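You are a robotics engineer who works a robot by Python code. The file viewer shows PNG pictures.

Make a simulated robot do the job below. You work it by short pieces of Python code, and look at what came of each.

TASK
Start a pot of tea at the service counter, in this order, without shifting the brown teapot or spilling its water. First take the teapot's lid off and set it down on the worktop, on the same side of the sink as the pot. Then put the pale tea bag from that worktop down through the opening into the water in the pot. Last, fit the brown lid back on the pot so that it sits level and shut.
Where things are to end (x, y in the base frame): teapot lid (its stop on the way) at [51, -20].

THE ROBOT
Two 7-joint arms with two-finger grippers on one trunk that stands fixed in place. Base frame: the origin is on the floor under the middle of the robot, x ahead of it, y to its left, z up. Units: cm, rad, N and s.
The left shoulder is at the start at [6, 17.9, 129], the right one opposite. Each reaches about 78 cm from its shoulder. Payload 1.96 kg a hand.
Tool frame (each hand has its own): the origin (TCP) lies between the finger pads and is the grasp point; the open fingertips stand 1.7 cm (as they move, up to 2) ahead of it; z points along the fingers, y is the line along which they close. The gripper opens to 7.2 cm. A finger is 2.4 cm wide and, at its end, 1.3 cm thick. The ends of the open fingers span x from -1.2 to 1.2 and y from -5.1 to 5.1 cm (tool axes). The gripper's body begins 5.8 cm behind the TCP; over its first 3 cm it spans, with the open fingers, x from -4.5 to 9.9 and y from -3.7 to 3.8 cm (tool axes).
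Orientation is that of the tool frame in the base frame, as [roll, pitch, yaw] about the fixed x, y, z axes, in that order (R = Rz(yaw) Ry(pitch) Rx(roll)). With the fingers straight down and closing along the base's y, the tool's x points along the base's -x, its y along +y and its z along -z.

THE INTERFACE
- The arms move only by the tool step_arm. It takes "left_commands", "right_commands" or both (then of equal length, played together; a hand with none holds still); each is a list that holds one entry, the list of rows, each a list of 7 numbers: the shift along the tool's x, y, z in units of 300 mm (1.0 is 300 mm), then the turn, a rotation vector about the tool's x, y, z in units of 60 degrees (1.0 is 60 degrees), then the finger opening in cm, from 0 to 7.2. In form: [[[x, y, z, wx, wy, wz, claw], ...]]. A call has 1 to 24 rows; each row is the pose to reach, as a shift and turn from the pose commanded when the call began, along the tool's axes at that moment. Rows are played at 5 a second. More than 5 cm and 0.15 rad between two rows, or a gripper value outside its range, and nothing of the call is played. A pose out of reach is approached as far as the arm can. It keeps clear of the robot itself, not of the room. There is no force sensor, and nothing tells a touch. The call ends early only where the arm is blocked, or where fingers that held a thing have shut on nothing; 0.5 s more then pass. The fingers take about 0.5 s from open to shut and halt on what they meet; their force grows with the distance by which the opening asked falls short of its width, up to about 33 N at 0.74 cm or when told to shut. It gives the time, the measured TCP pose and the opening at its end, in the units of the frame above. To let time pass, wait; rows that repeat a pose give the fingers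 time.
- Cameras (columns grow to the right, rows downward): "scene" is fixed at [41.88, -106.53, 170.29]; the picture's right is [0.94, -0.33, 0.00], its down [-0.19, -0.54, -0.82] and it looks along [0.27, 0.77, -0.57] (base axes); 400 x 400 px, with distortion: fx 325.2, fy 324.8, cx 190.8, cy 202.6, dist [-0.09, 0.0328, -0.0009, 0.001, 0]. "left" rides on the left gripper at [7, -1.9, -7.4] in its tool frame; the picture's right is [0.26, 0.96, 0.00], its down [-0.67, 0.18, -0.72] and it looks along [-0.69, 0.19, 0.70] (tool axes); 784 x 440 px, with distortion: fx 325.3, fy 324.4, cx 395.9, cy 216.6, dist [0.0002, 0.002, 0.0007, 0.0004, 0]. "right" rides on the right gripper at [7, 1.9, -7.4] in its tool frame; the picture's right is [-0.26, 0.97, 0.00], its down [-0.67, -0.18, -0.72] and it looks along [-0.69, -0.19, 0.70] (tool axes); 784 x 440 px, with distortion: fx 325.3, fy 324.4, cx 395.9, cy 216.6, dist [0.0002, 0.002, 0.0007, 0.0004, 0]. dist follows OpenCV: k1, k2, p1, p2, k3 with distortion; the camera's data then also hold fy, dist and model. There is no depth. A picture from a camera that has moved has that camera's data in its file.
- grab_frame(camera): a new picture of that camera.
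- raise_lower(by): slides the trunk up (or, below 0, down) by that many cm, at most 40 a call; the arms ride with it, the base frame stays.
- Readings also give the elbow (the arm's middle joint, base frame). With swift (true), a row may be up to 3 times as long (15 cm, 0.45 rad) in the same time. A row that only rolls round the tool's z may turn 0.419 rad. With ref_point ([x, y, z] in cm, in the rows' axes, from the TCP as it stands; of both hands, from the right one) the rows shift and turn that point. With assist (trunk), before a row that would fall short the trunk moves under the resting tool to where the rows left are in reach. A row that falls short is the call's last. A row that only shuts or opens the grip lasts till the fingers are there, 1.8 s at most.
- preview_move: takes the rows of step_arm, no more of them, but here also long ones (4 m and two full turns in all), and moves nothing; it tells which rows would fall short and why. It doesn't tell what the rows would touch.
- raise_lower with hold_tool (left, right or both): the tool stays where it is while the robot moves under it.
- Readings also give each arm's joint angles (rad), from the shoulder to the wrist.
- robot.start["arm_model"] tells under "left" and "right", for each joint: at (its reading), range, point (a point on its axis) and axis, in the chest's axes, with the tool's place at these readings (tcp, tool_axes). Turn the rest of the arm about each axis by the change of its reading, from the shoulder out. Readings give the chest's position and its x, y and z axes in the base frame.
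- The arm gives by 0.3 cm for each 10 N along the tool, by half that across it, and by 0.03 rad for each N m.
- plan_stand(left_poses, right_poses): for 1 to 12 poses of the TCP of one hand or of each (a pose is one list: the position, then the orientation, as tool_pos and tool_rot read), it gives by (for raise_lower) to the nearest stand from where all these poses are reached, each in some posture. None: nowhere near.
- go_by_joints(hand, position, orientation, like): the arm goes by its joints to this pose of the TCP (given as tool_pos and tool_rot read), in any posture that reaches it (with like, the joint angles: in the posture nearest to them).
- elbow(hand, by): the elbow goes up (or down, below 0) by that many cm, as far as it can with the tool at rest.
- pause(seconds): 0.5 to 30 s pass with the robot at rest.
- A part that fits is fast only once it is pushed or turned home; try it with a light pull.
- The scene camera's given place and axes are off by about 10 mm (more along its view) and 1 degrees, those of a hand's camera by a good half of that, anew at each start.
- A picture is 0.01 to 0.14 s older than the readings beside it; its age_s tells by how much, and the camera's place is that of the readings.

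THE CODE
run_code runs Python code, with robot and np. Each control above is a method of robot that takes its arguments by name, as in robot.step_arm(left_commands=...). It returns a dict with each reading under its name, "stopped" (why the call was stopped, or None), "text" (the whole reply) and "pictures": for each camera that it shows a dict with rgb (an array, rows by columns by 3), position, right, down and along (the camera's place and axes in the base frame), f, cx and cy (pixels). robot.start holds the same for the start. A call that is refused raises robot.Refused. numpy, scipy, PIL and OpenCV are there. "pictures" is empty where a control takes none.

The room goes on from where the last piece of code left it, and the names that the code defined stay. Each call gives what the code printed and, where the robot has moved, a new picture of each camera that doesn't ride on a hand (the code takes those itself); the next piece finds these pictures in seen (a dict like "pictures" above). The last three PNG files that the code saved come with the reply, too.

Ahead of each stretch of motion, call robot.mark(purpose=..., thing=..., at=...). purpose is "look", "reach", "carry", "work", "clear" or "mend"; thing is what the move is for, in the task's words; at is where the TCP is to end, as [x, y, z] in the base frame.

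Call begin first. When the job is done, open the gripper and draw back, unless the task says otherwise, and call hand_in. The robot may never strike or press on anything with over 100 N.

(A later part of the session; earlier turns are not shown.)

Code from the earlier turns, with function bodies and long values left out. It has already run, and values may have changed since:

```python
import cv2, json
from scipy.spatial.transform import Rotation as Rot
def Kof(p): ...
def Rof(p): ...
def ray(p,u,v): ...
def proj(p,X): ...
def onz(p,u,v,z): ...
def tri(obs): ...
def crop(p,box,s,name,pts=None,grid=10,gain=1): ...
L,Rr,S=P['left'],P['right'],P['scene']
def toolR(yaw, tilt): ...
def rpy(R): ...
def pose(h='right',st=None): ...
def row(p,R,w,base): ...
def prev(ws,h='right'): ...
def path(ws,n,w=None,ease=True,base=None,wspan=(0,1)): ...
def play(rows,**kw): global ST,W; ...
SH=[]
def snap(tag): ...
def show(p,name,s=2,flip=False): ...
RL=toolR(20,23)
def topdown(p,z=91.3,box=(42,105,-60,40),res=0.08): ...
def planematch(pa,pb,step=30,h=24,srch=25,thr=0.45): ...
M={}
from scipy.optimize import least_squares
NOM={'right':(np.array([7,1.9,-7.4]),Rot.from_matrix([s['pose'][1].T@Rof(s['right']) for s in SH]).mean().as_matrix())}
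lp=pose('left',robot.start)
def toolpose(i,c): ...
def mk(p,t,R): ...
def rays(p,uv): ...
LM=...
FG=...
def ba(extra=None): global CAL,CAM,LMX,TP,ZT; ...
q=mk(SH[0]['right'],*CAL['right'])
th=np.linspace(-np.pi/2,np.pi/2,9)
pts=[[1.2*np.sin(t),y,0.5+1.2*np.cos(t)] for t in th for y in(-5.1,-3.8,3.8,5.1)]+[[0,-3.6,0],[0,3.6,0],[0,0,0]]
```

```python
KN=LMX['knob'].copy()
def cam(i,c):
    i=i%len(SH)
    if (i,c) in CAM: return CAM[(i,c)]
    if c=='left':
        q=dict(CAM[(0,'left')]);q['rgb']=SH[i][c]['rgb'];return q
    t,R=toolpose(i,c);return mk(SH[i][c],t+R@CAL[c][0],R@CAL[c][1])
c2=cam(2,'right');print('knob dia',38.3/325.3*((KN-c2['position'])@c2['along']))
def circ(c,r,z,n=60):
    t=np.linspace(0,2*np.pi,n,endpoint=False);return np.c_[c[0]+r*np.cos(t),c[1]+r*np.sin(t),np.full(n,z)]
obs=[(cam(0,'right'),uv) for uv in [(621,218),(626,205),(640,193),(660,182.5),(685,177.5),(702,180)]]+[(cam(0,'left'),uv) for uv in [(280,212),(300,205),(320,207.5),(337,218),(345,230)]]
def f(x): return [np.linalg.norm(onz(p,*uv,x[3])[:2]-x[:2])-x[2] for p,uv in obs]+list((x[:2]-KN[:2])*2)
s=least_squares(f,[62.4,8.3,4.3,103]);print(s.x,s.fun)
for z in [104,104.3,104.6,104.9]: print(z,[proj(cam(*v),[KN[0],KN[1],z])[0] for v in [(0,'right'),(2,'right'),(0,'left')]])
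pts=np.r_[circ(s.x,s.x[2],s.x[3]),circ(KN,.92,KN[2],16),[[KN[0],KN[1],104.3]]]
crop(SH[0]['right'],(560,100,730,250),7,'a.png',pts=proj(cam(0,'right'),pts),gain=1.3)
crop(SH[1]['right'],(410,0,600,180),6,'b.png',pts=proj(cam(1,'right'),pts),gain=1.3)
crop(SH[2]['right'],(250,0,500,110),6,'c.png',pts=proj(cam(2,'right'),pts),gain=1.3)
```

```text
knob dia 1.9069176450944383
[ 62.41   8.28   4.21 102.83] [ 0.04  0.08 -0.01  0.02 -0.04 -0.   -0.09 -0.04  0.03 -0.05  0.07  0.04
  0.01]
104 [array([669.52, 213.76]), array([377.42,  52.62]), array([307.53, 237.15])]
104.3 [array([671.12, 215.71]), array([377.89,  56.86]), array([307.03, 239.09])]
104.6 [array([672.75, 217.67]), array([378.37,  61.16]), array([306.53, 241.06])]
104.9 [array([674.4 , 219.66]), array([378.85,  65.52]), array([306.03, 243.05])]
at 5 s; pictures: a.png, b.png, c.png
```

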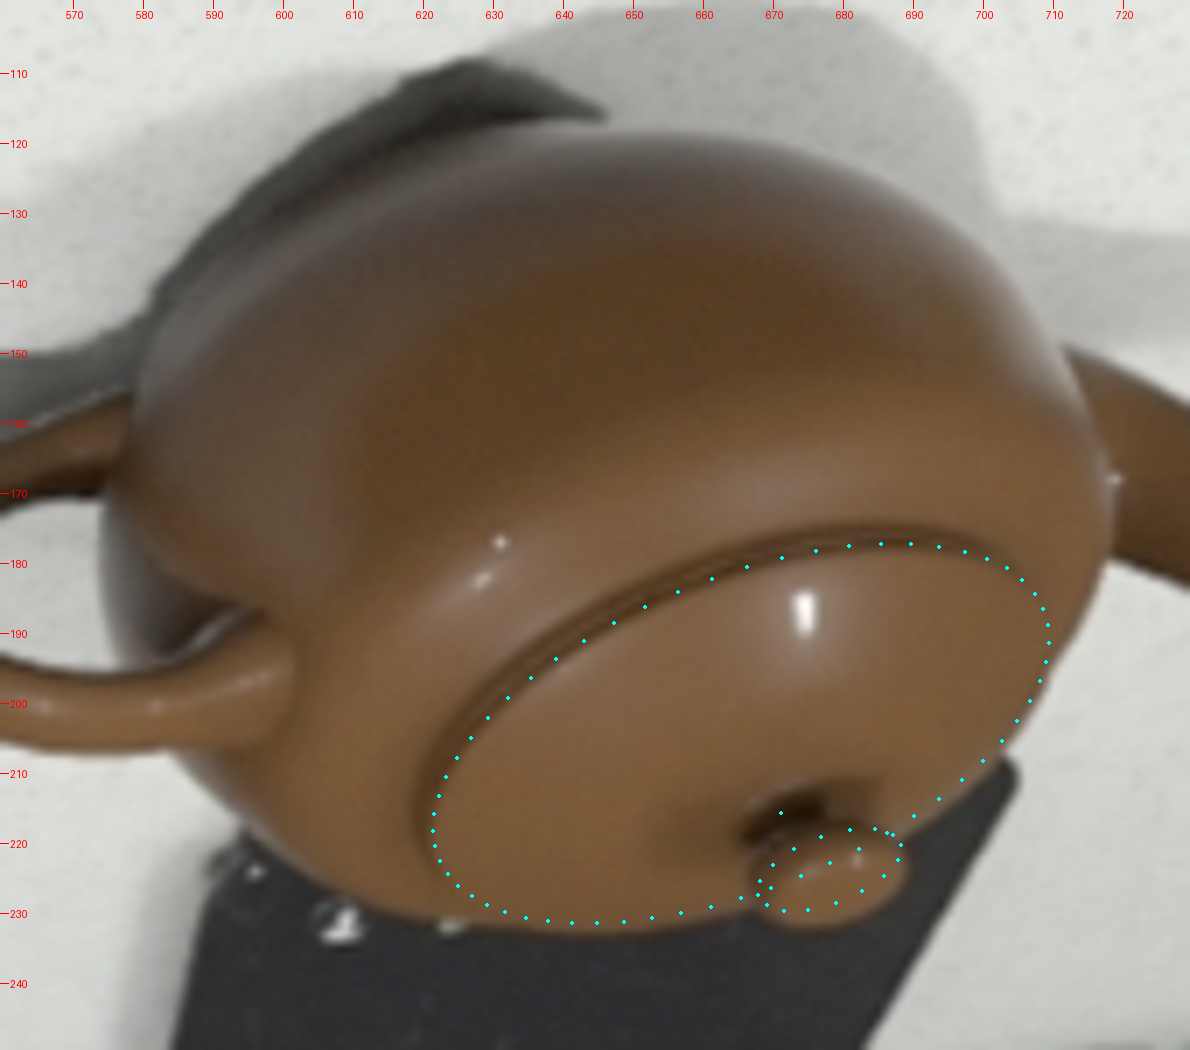

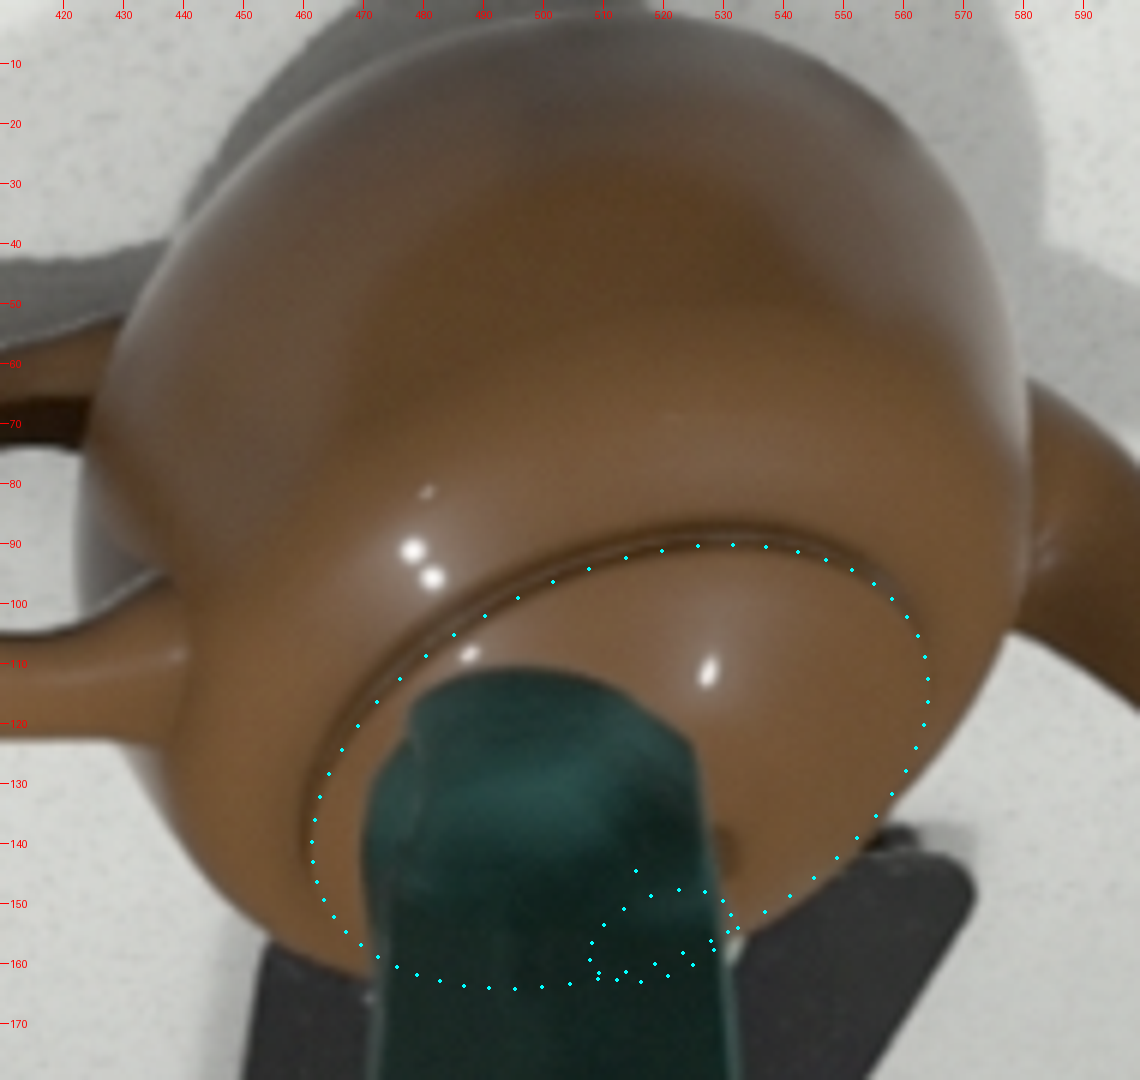

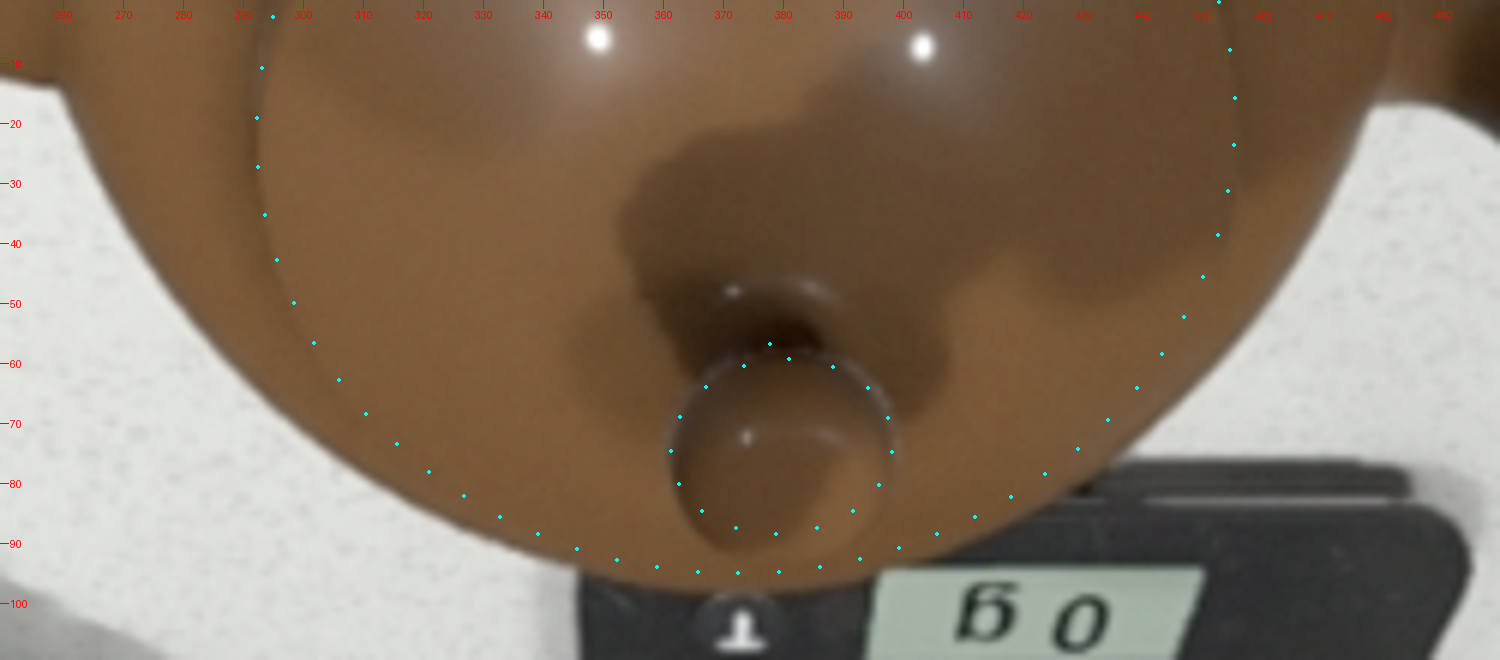

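```python
tgt=KN-0.8*RL[:,2]
robot.mark(purpose='reach',thing='teapot lid',at=[float(v) for v in tgt])
play(path([(tgt,RL)],8,w=3.2,base=TP[(2,'right')]));a=snap('atknob')
t,R=toolpose(3,'right');print(tgt,t,R.T@(KN-t))
pts=np.r_[circ(KN,4.21,102.83),circ(KN,.92,KN[2],16),[t+R@[0,y,0.8] for y in(-1.6,0,1.6)]]
crop(a['right'],(220,50,560,300),4,'a.png',pts=proj(cam(-1,'right'),pts),gain=1.5)
crop(a['left'],(260,180,380,320),7,'b.png',gain=1.5)
crop(a['scene'],(110,130,190,210),10,'c.png',gain=1.3)
```

```text
t 6.6 [61.99, 7.89, 106.49] [-3.135, 0.404, -2.789] w 3.3 stopped None chest [0.32, 0.05, 128.88]
[ 62.09   8.17 106.26] [ 62.06   7.9  106.49] [-0.02  0.25  1.06]
at 7 s; pictures: scene, a.png, b.png, c.png
```

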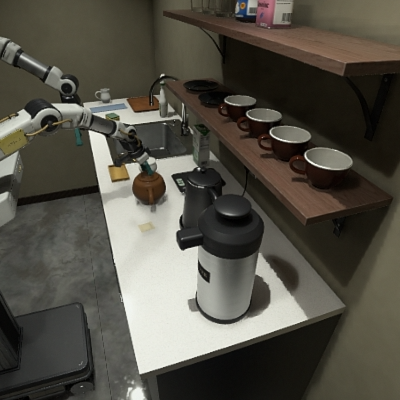

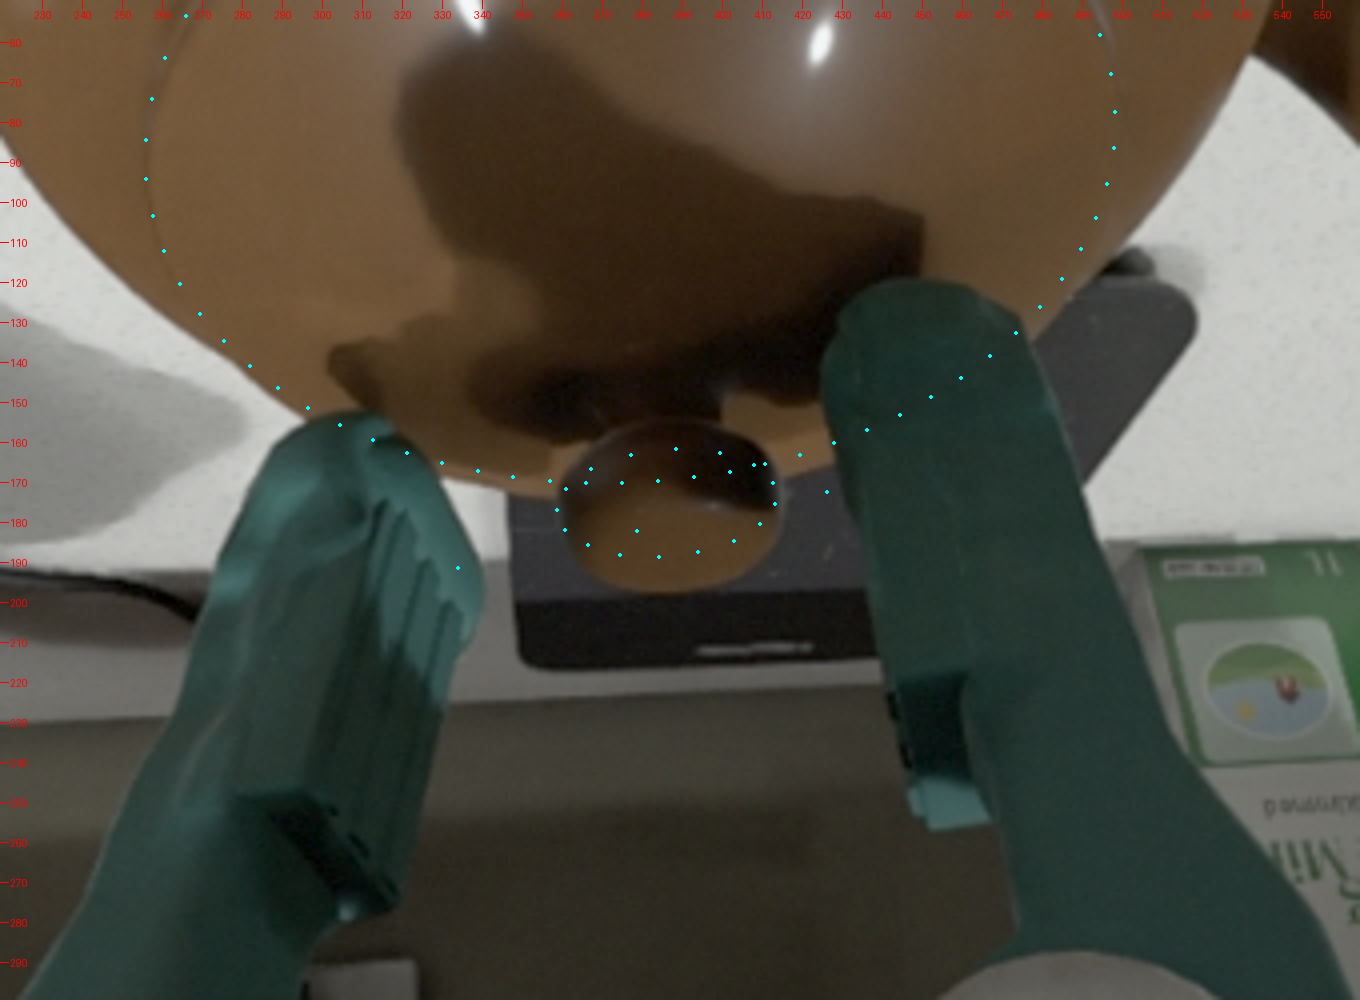

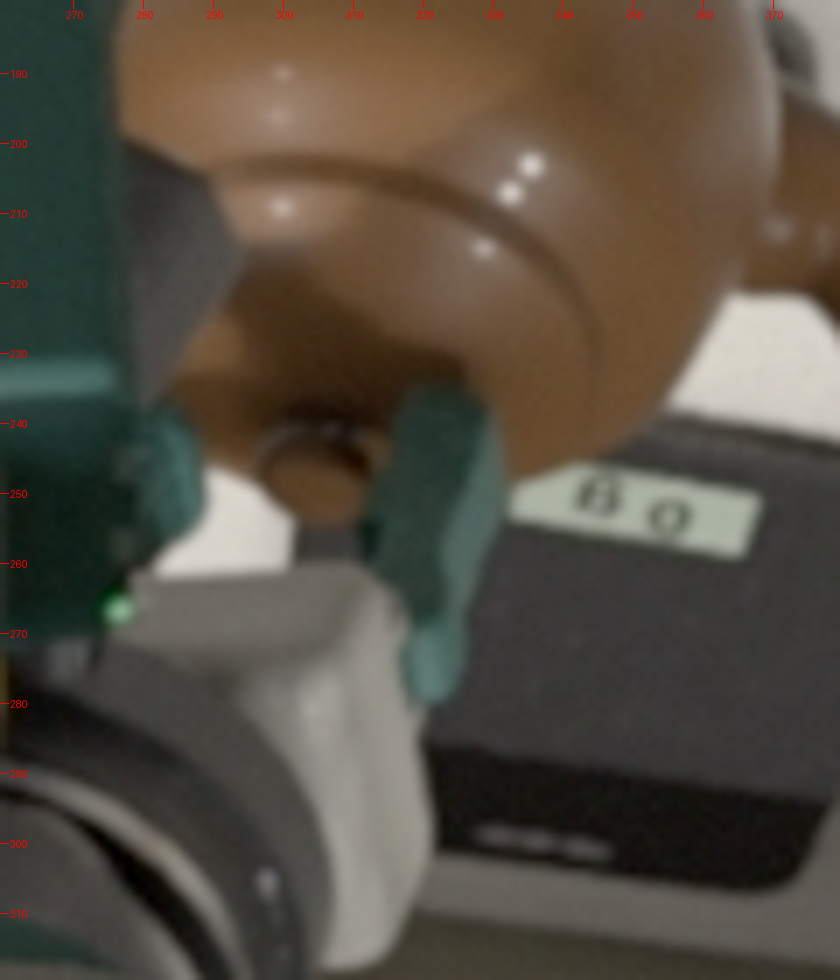

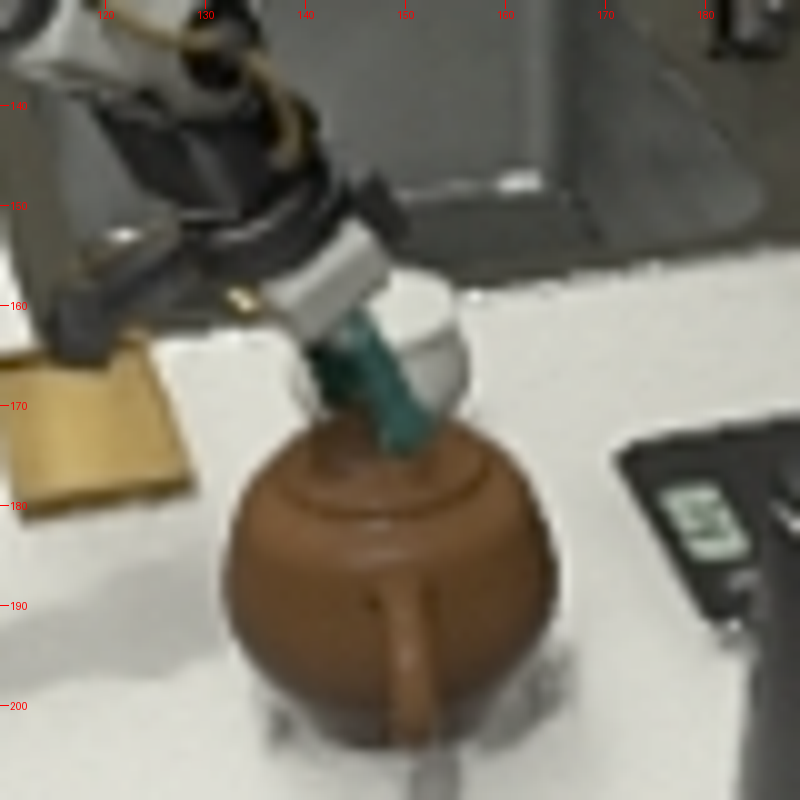

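```python
def rel(x,y,z,w): return [x/30,y/30,z/30,0,0,0,w]
play([rel(0,.2,.22,3.2),rel(0,.24,.28,2.8),rel(0,.24,.28,2.2),rel(0,.24,.28,0.0)]);a=snap('grip')
t,R=toolpose(4,'right');print(tgt,t,R.T@(KN-t))
pts=np.r_[circ(KN,4.21,102.83),circ(KN,.92,KN[2],16)]
crop(a['right'],(200,0,560,300),4,'a.png',pts=proj(cam(-1,'right'),pts),gain=1.5)
crop(a['left'],(260,130,420,320),5,'b.png',gain=1.5,pts=proj(cam(-1,'left'),pts))
```

```text
t 8.2 [62.04, 8.09, 106.1] [-3.141, 0.407, -2.793] w 2.0 stopped None chest [0.32, 0.05, 128.88]
[ 62.09   8.17 106.26] [ 62.01   8.17 106.12] [-0.12 -0.02  0.71]
at 8 s; pictures: scene, a.png, b.png
```

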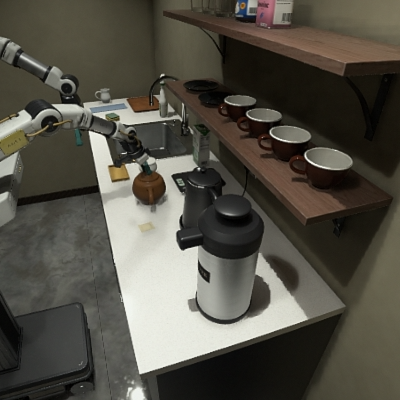

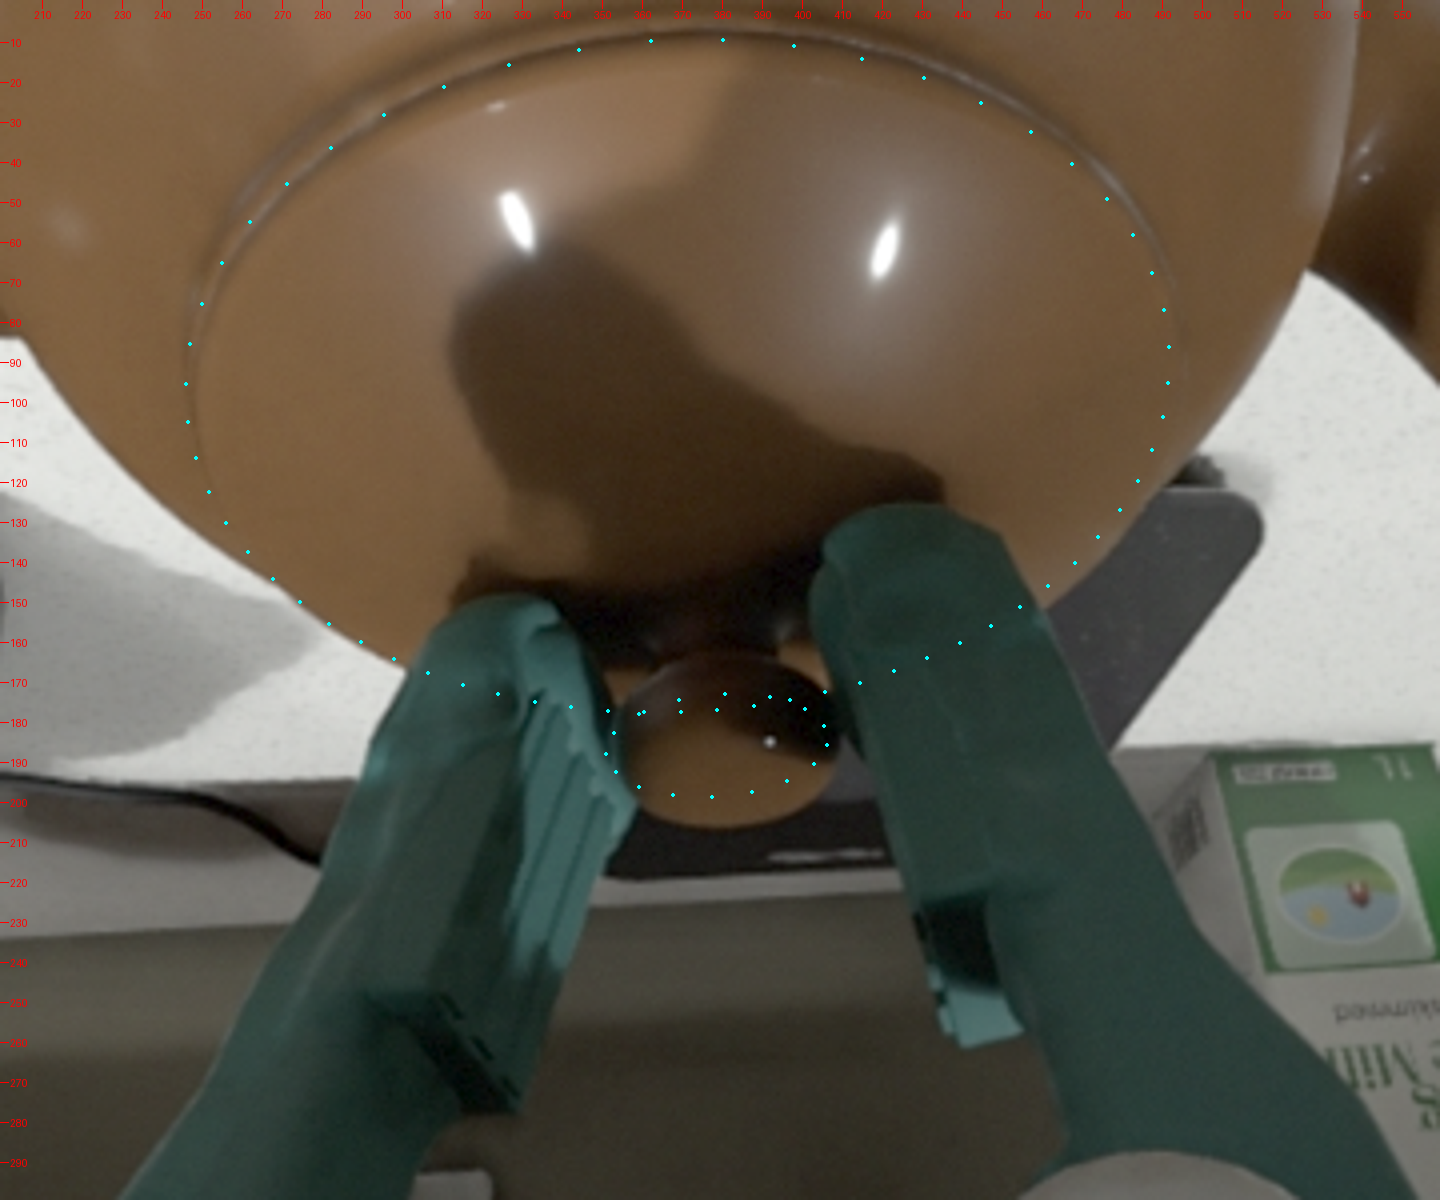

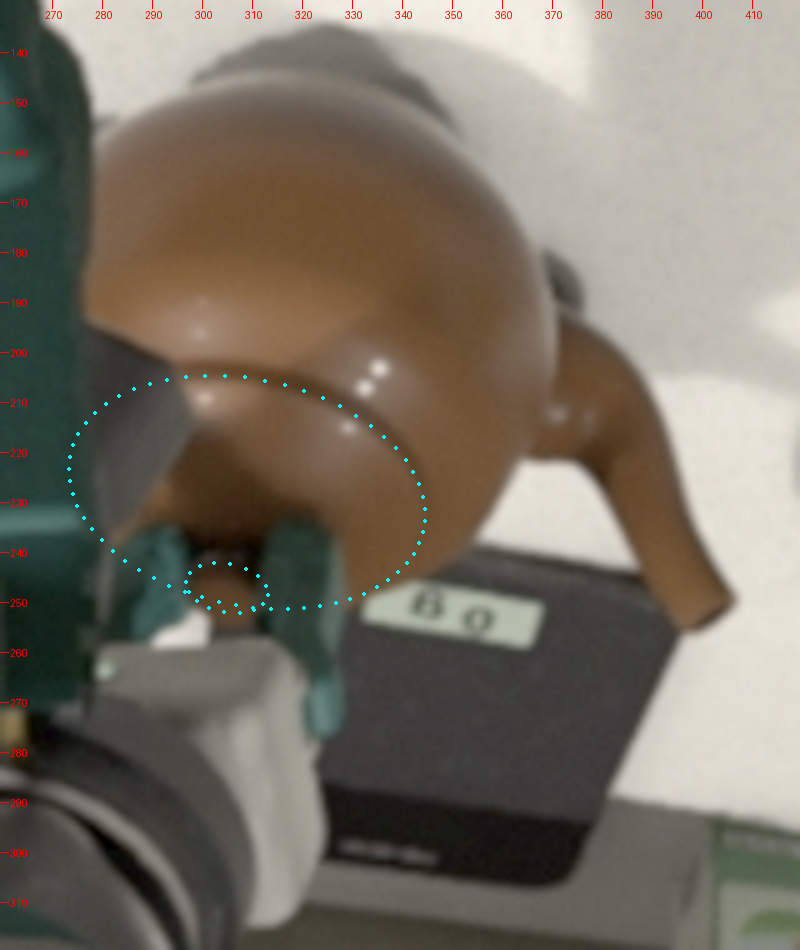

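```python
GRIP=toolpose(4,'right')
up=GRIP[0]+[0,0,4.5]
robot.mark(purpose='carry',thing='teapot lid',at=[50.7,-20.1,95.6])
play(path([(up,GRIP[1])],8,base=GRIP));a=snap('lift')
show(a['right'],'a.png',flip=True)
crop(a['left'],(260,130,420,320),5,'b.png',gain=1.5)
crop(a['scene'],(110,130,190,210),10,'c.png',gain=1.3)
```

```text
t 10.1 [61.93, 8.38, 110.69] [3.14, 0.405, -2.793] w 2.0 stopped None chest [0.33, 0.05, 128.89]
at 10 s; pictures: scene, a.png, b.png, c.png
```

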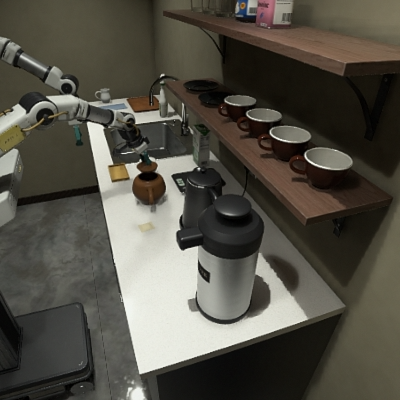

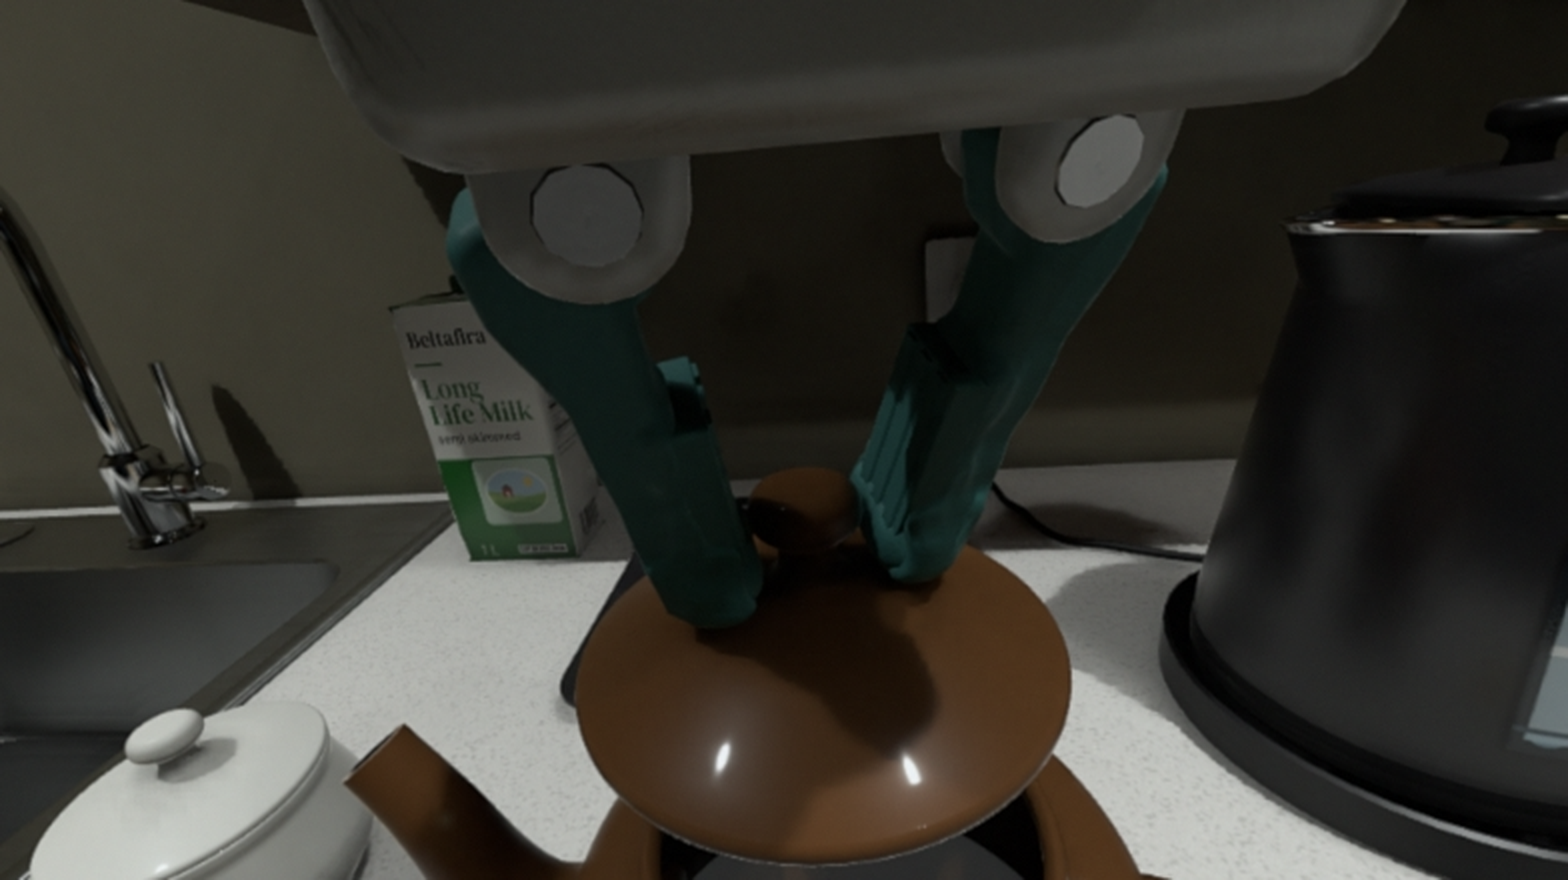

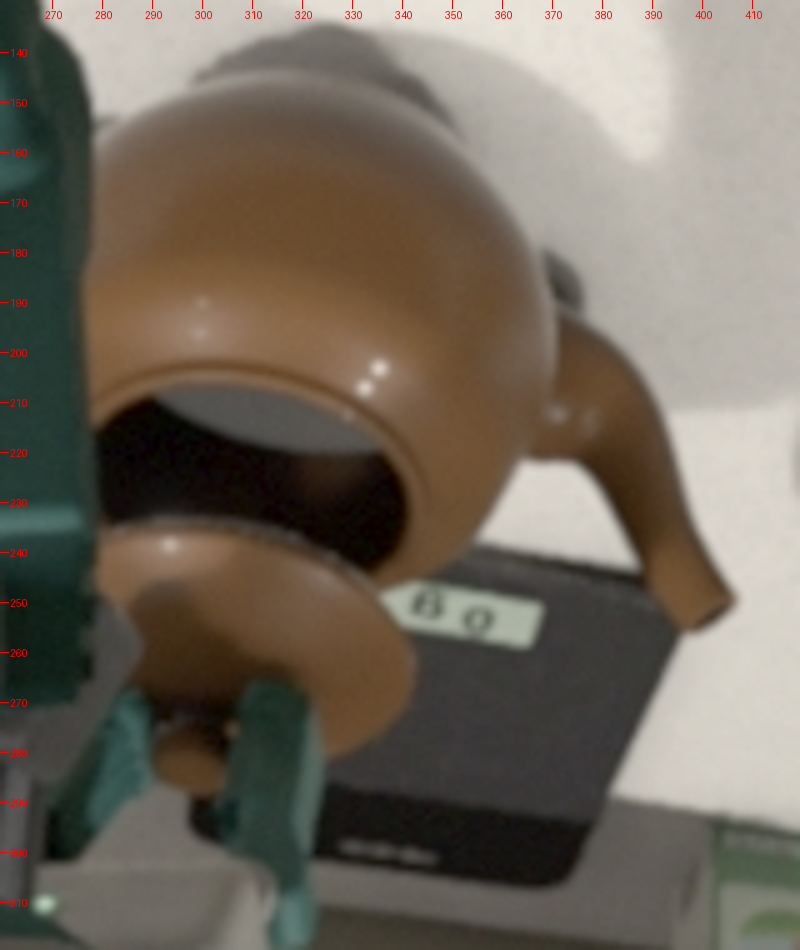

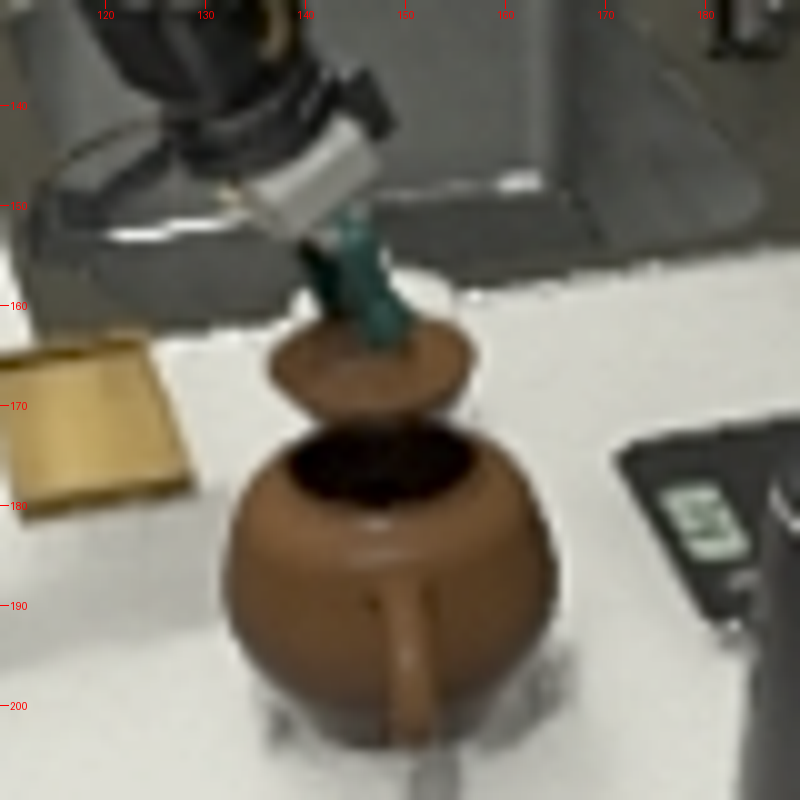

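```python
kt=GRIP[1].T@(KN-GRIP[0])
RP=Rot.from_euler('z',-15,degrees=True).as_matrix()@GRIP[1]
hov=np.array([51,-20,97.6])-RP@kt
play(path([([56,-6,108.5],Rot.from_euler('z',-7,degrees=True).as_matrix()@GRIP[1]),(hov+[0.4,1.2,2.5],RP),(hov,RP)],14,base=toolpose(5,'right')));a=snap('hover')
t,R=toolpose(6,'right');k=t+R@kt;print(k)
show(a['right'],'a.png',flip=True)
pts=np.r_[circ(k,4.21,k[2]-2.69,30)]
crop(a['left'],(0,0,220,140),7,'b.png',gain=1.2,pts=proj(cam(-1,'left'),pts))
crop(a['scene'],(105,205,165,265),14,'c.png',gain=1.3)
```

```text
t 13.9 [50.64, -20.32, 98.12] [-3.141, 0.408, -3.056] w 2.0 stopped None chest [0.37, -0.04, 129.01]
[ 50.96 -20.33  97.53]
at 14 s; pictures: scene, a.png, b.png, c.png
```

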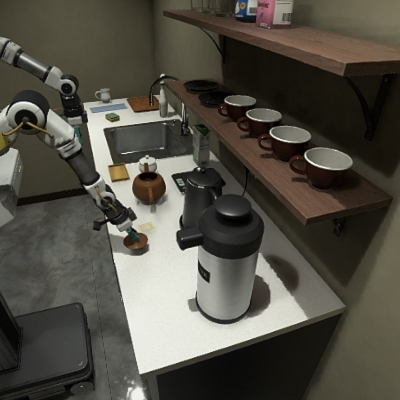

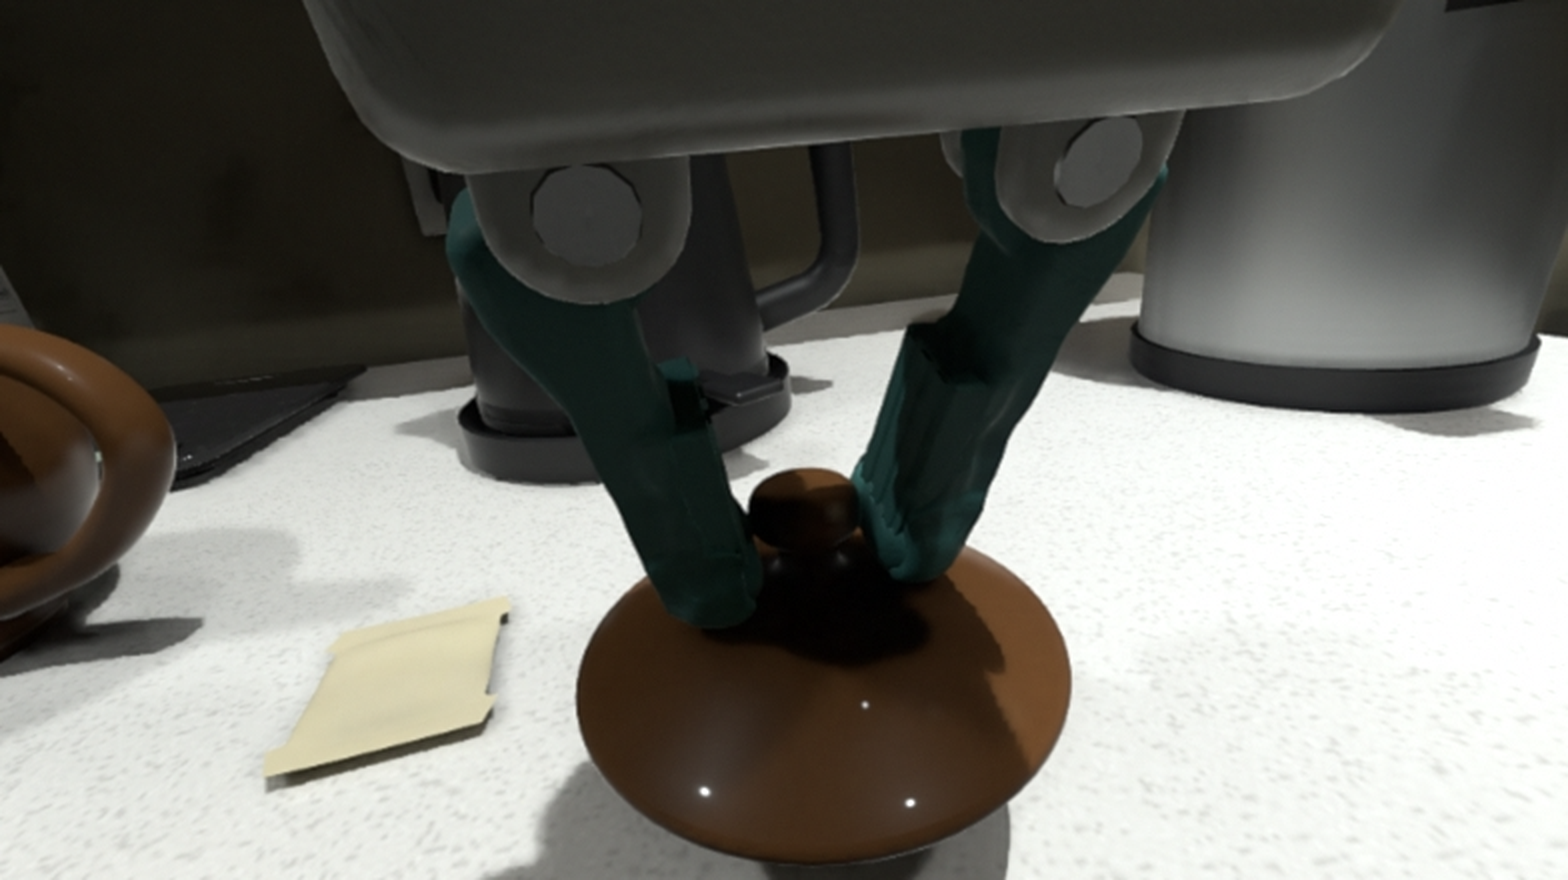

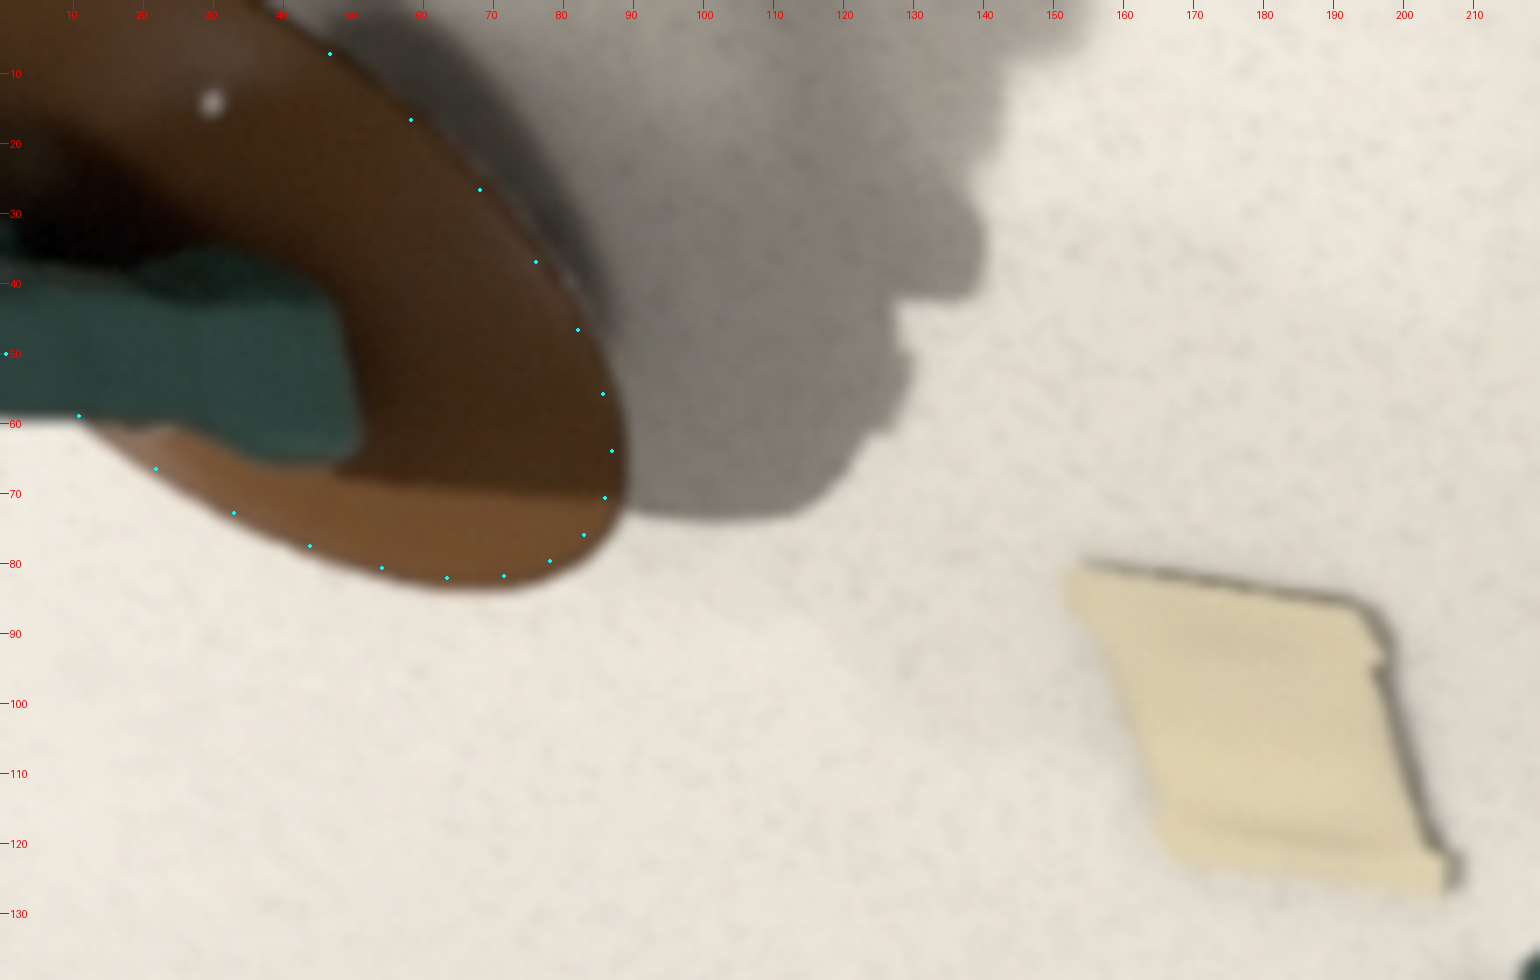

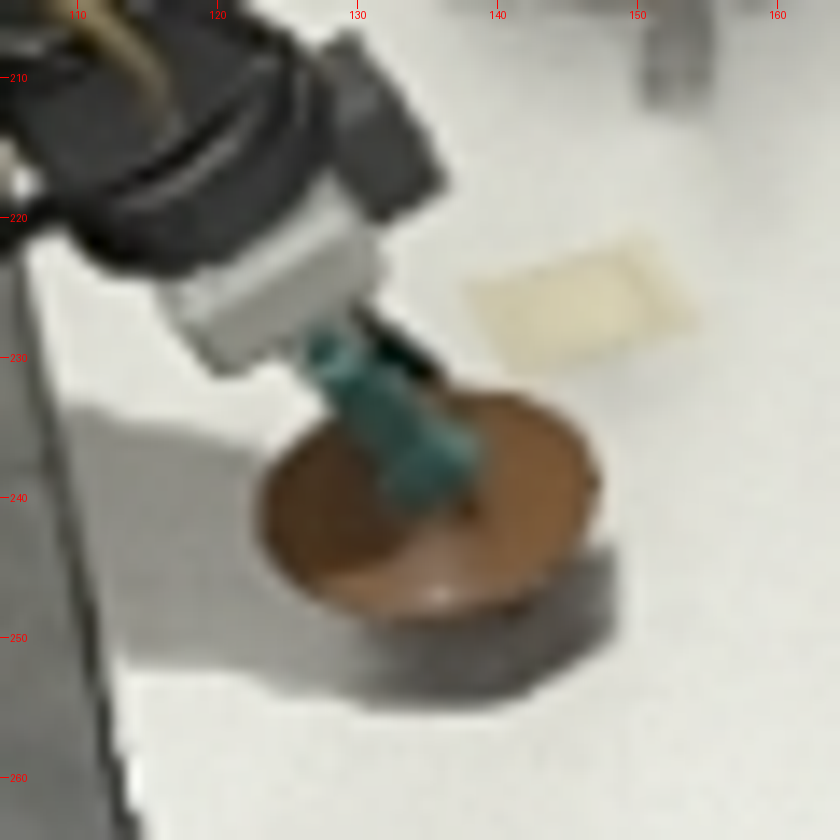

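```python
crop(SH[6]['right'],(510,30,670,160),8,'a.png')
t,R=toolpose(5,'right');k5=t+R@kt
crop(SH[5]['left'],(270,210,350,270),16,'b.png',gain=2,pts=proj(cam(5,'left'),np.r_[circ(k5,4.25,k5[2]-2.8,30),circ(k5,3.6,k5[2]-4.0,30)]))
crop(SH[6]['left'],(265,190,365,265),14,'c.png',gain=1.6,pts=proj(cam(5,'left'),np.r_[circ(KN,3.8,102.6,30)]))
for k in [((6,'right'),(0,'right')),((6,'right'),(1,'right')),((6,'right'),(0,'left')),((5,'right'),(1,'right')),((5,'right'),(2,'right')),((3,'right'),(2,'right')),((4,'right'),(2,'right')),((4,'right'),(5,'right'))]:
    m=planematch(cam(*k[0]),cam(*k[1]));M[k]=m
    print(k,len(m),m[:,4:].mean(0) if len(m) else '',m[:,4:].std(0) if len(m) else '')
```

```text
((6, 'right'), (0, 'right')) 18 [ 0.31 -0.33  0.75] [0.12 0.15 0.06]
((6, 'right'), (1, 'right')) 12 [0.58 0.17 0.78] [0.14 0.39 0.09]
((6, 'right'), (0, 'left')) 1 [0.51 0.47 0.68] [0. 0. 0.]
((5, 'right'), (1, 'right')) 13 [ 0.04 -0.02  0.69] [0.02 0.02 0.06]
((5, 'right'), (2, 'right')) 11 [0.06 0.03 0.79] [0.01 0.01 0.08]
((3, 'right'), (2, 'right')) 7 [0.06 0.02 0.72] [0.01 0.01 0.12]
((4, 'right'), (2, 'right')) 6 [0.13 0.14 0.75] [0.03 0.03 0.05]
((4, 'right'), (5, 'right')) 11 [0.05 0.1  0.72] [0.02 0.02 0.08]
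at 14 s; pictures: a.png, b.png, c.png
```

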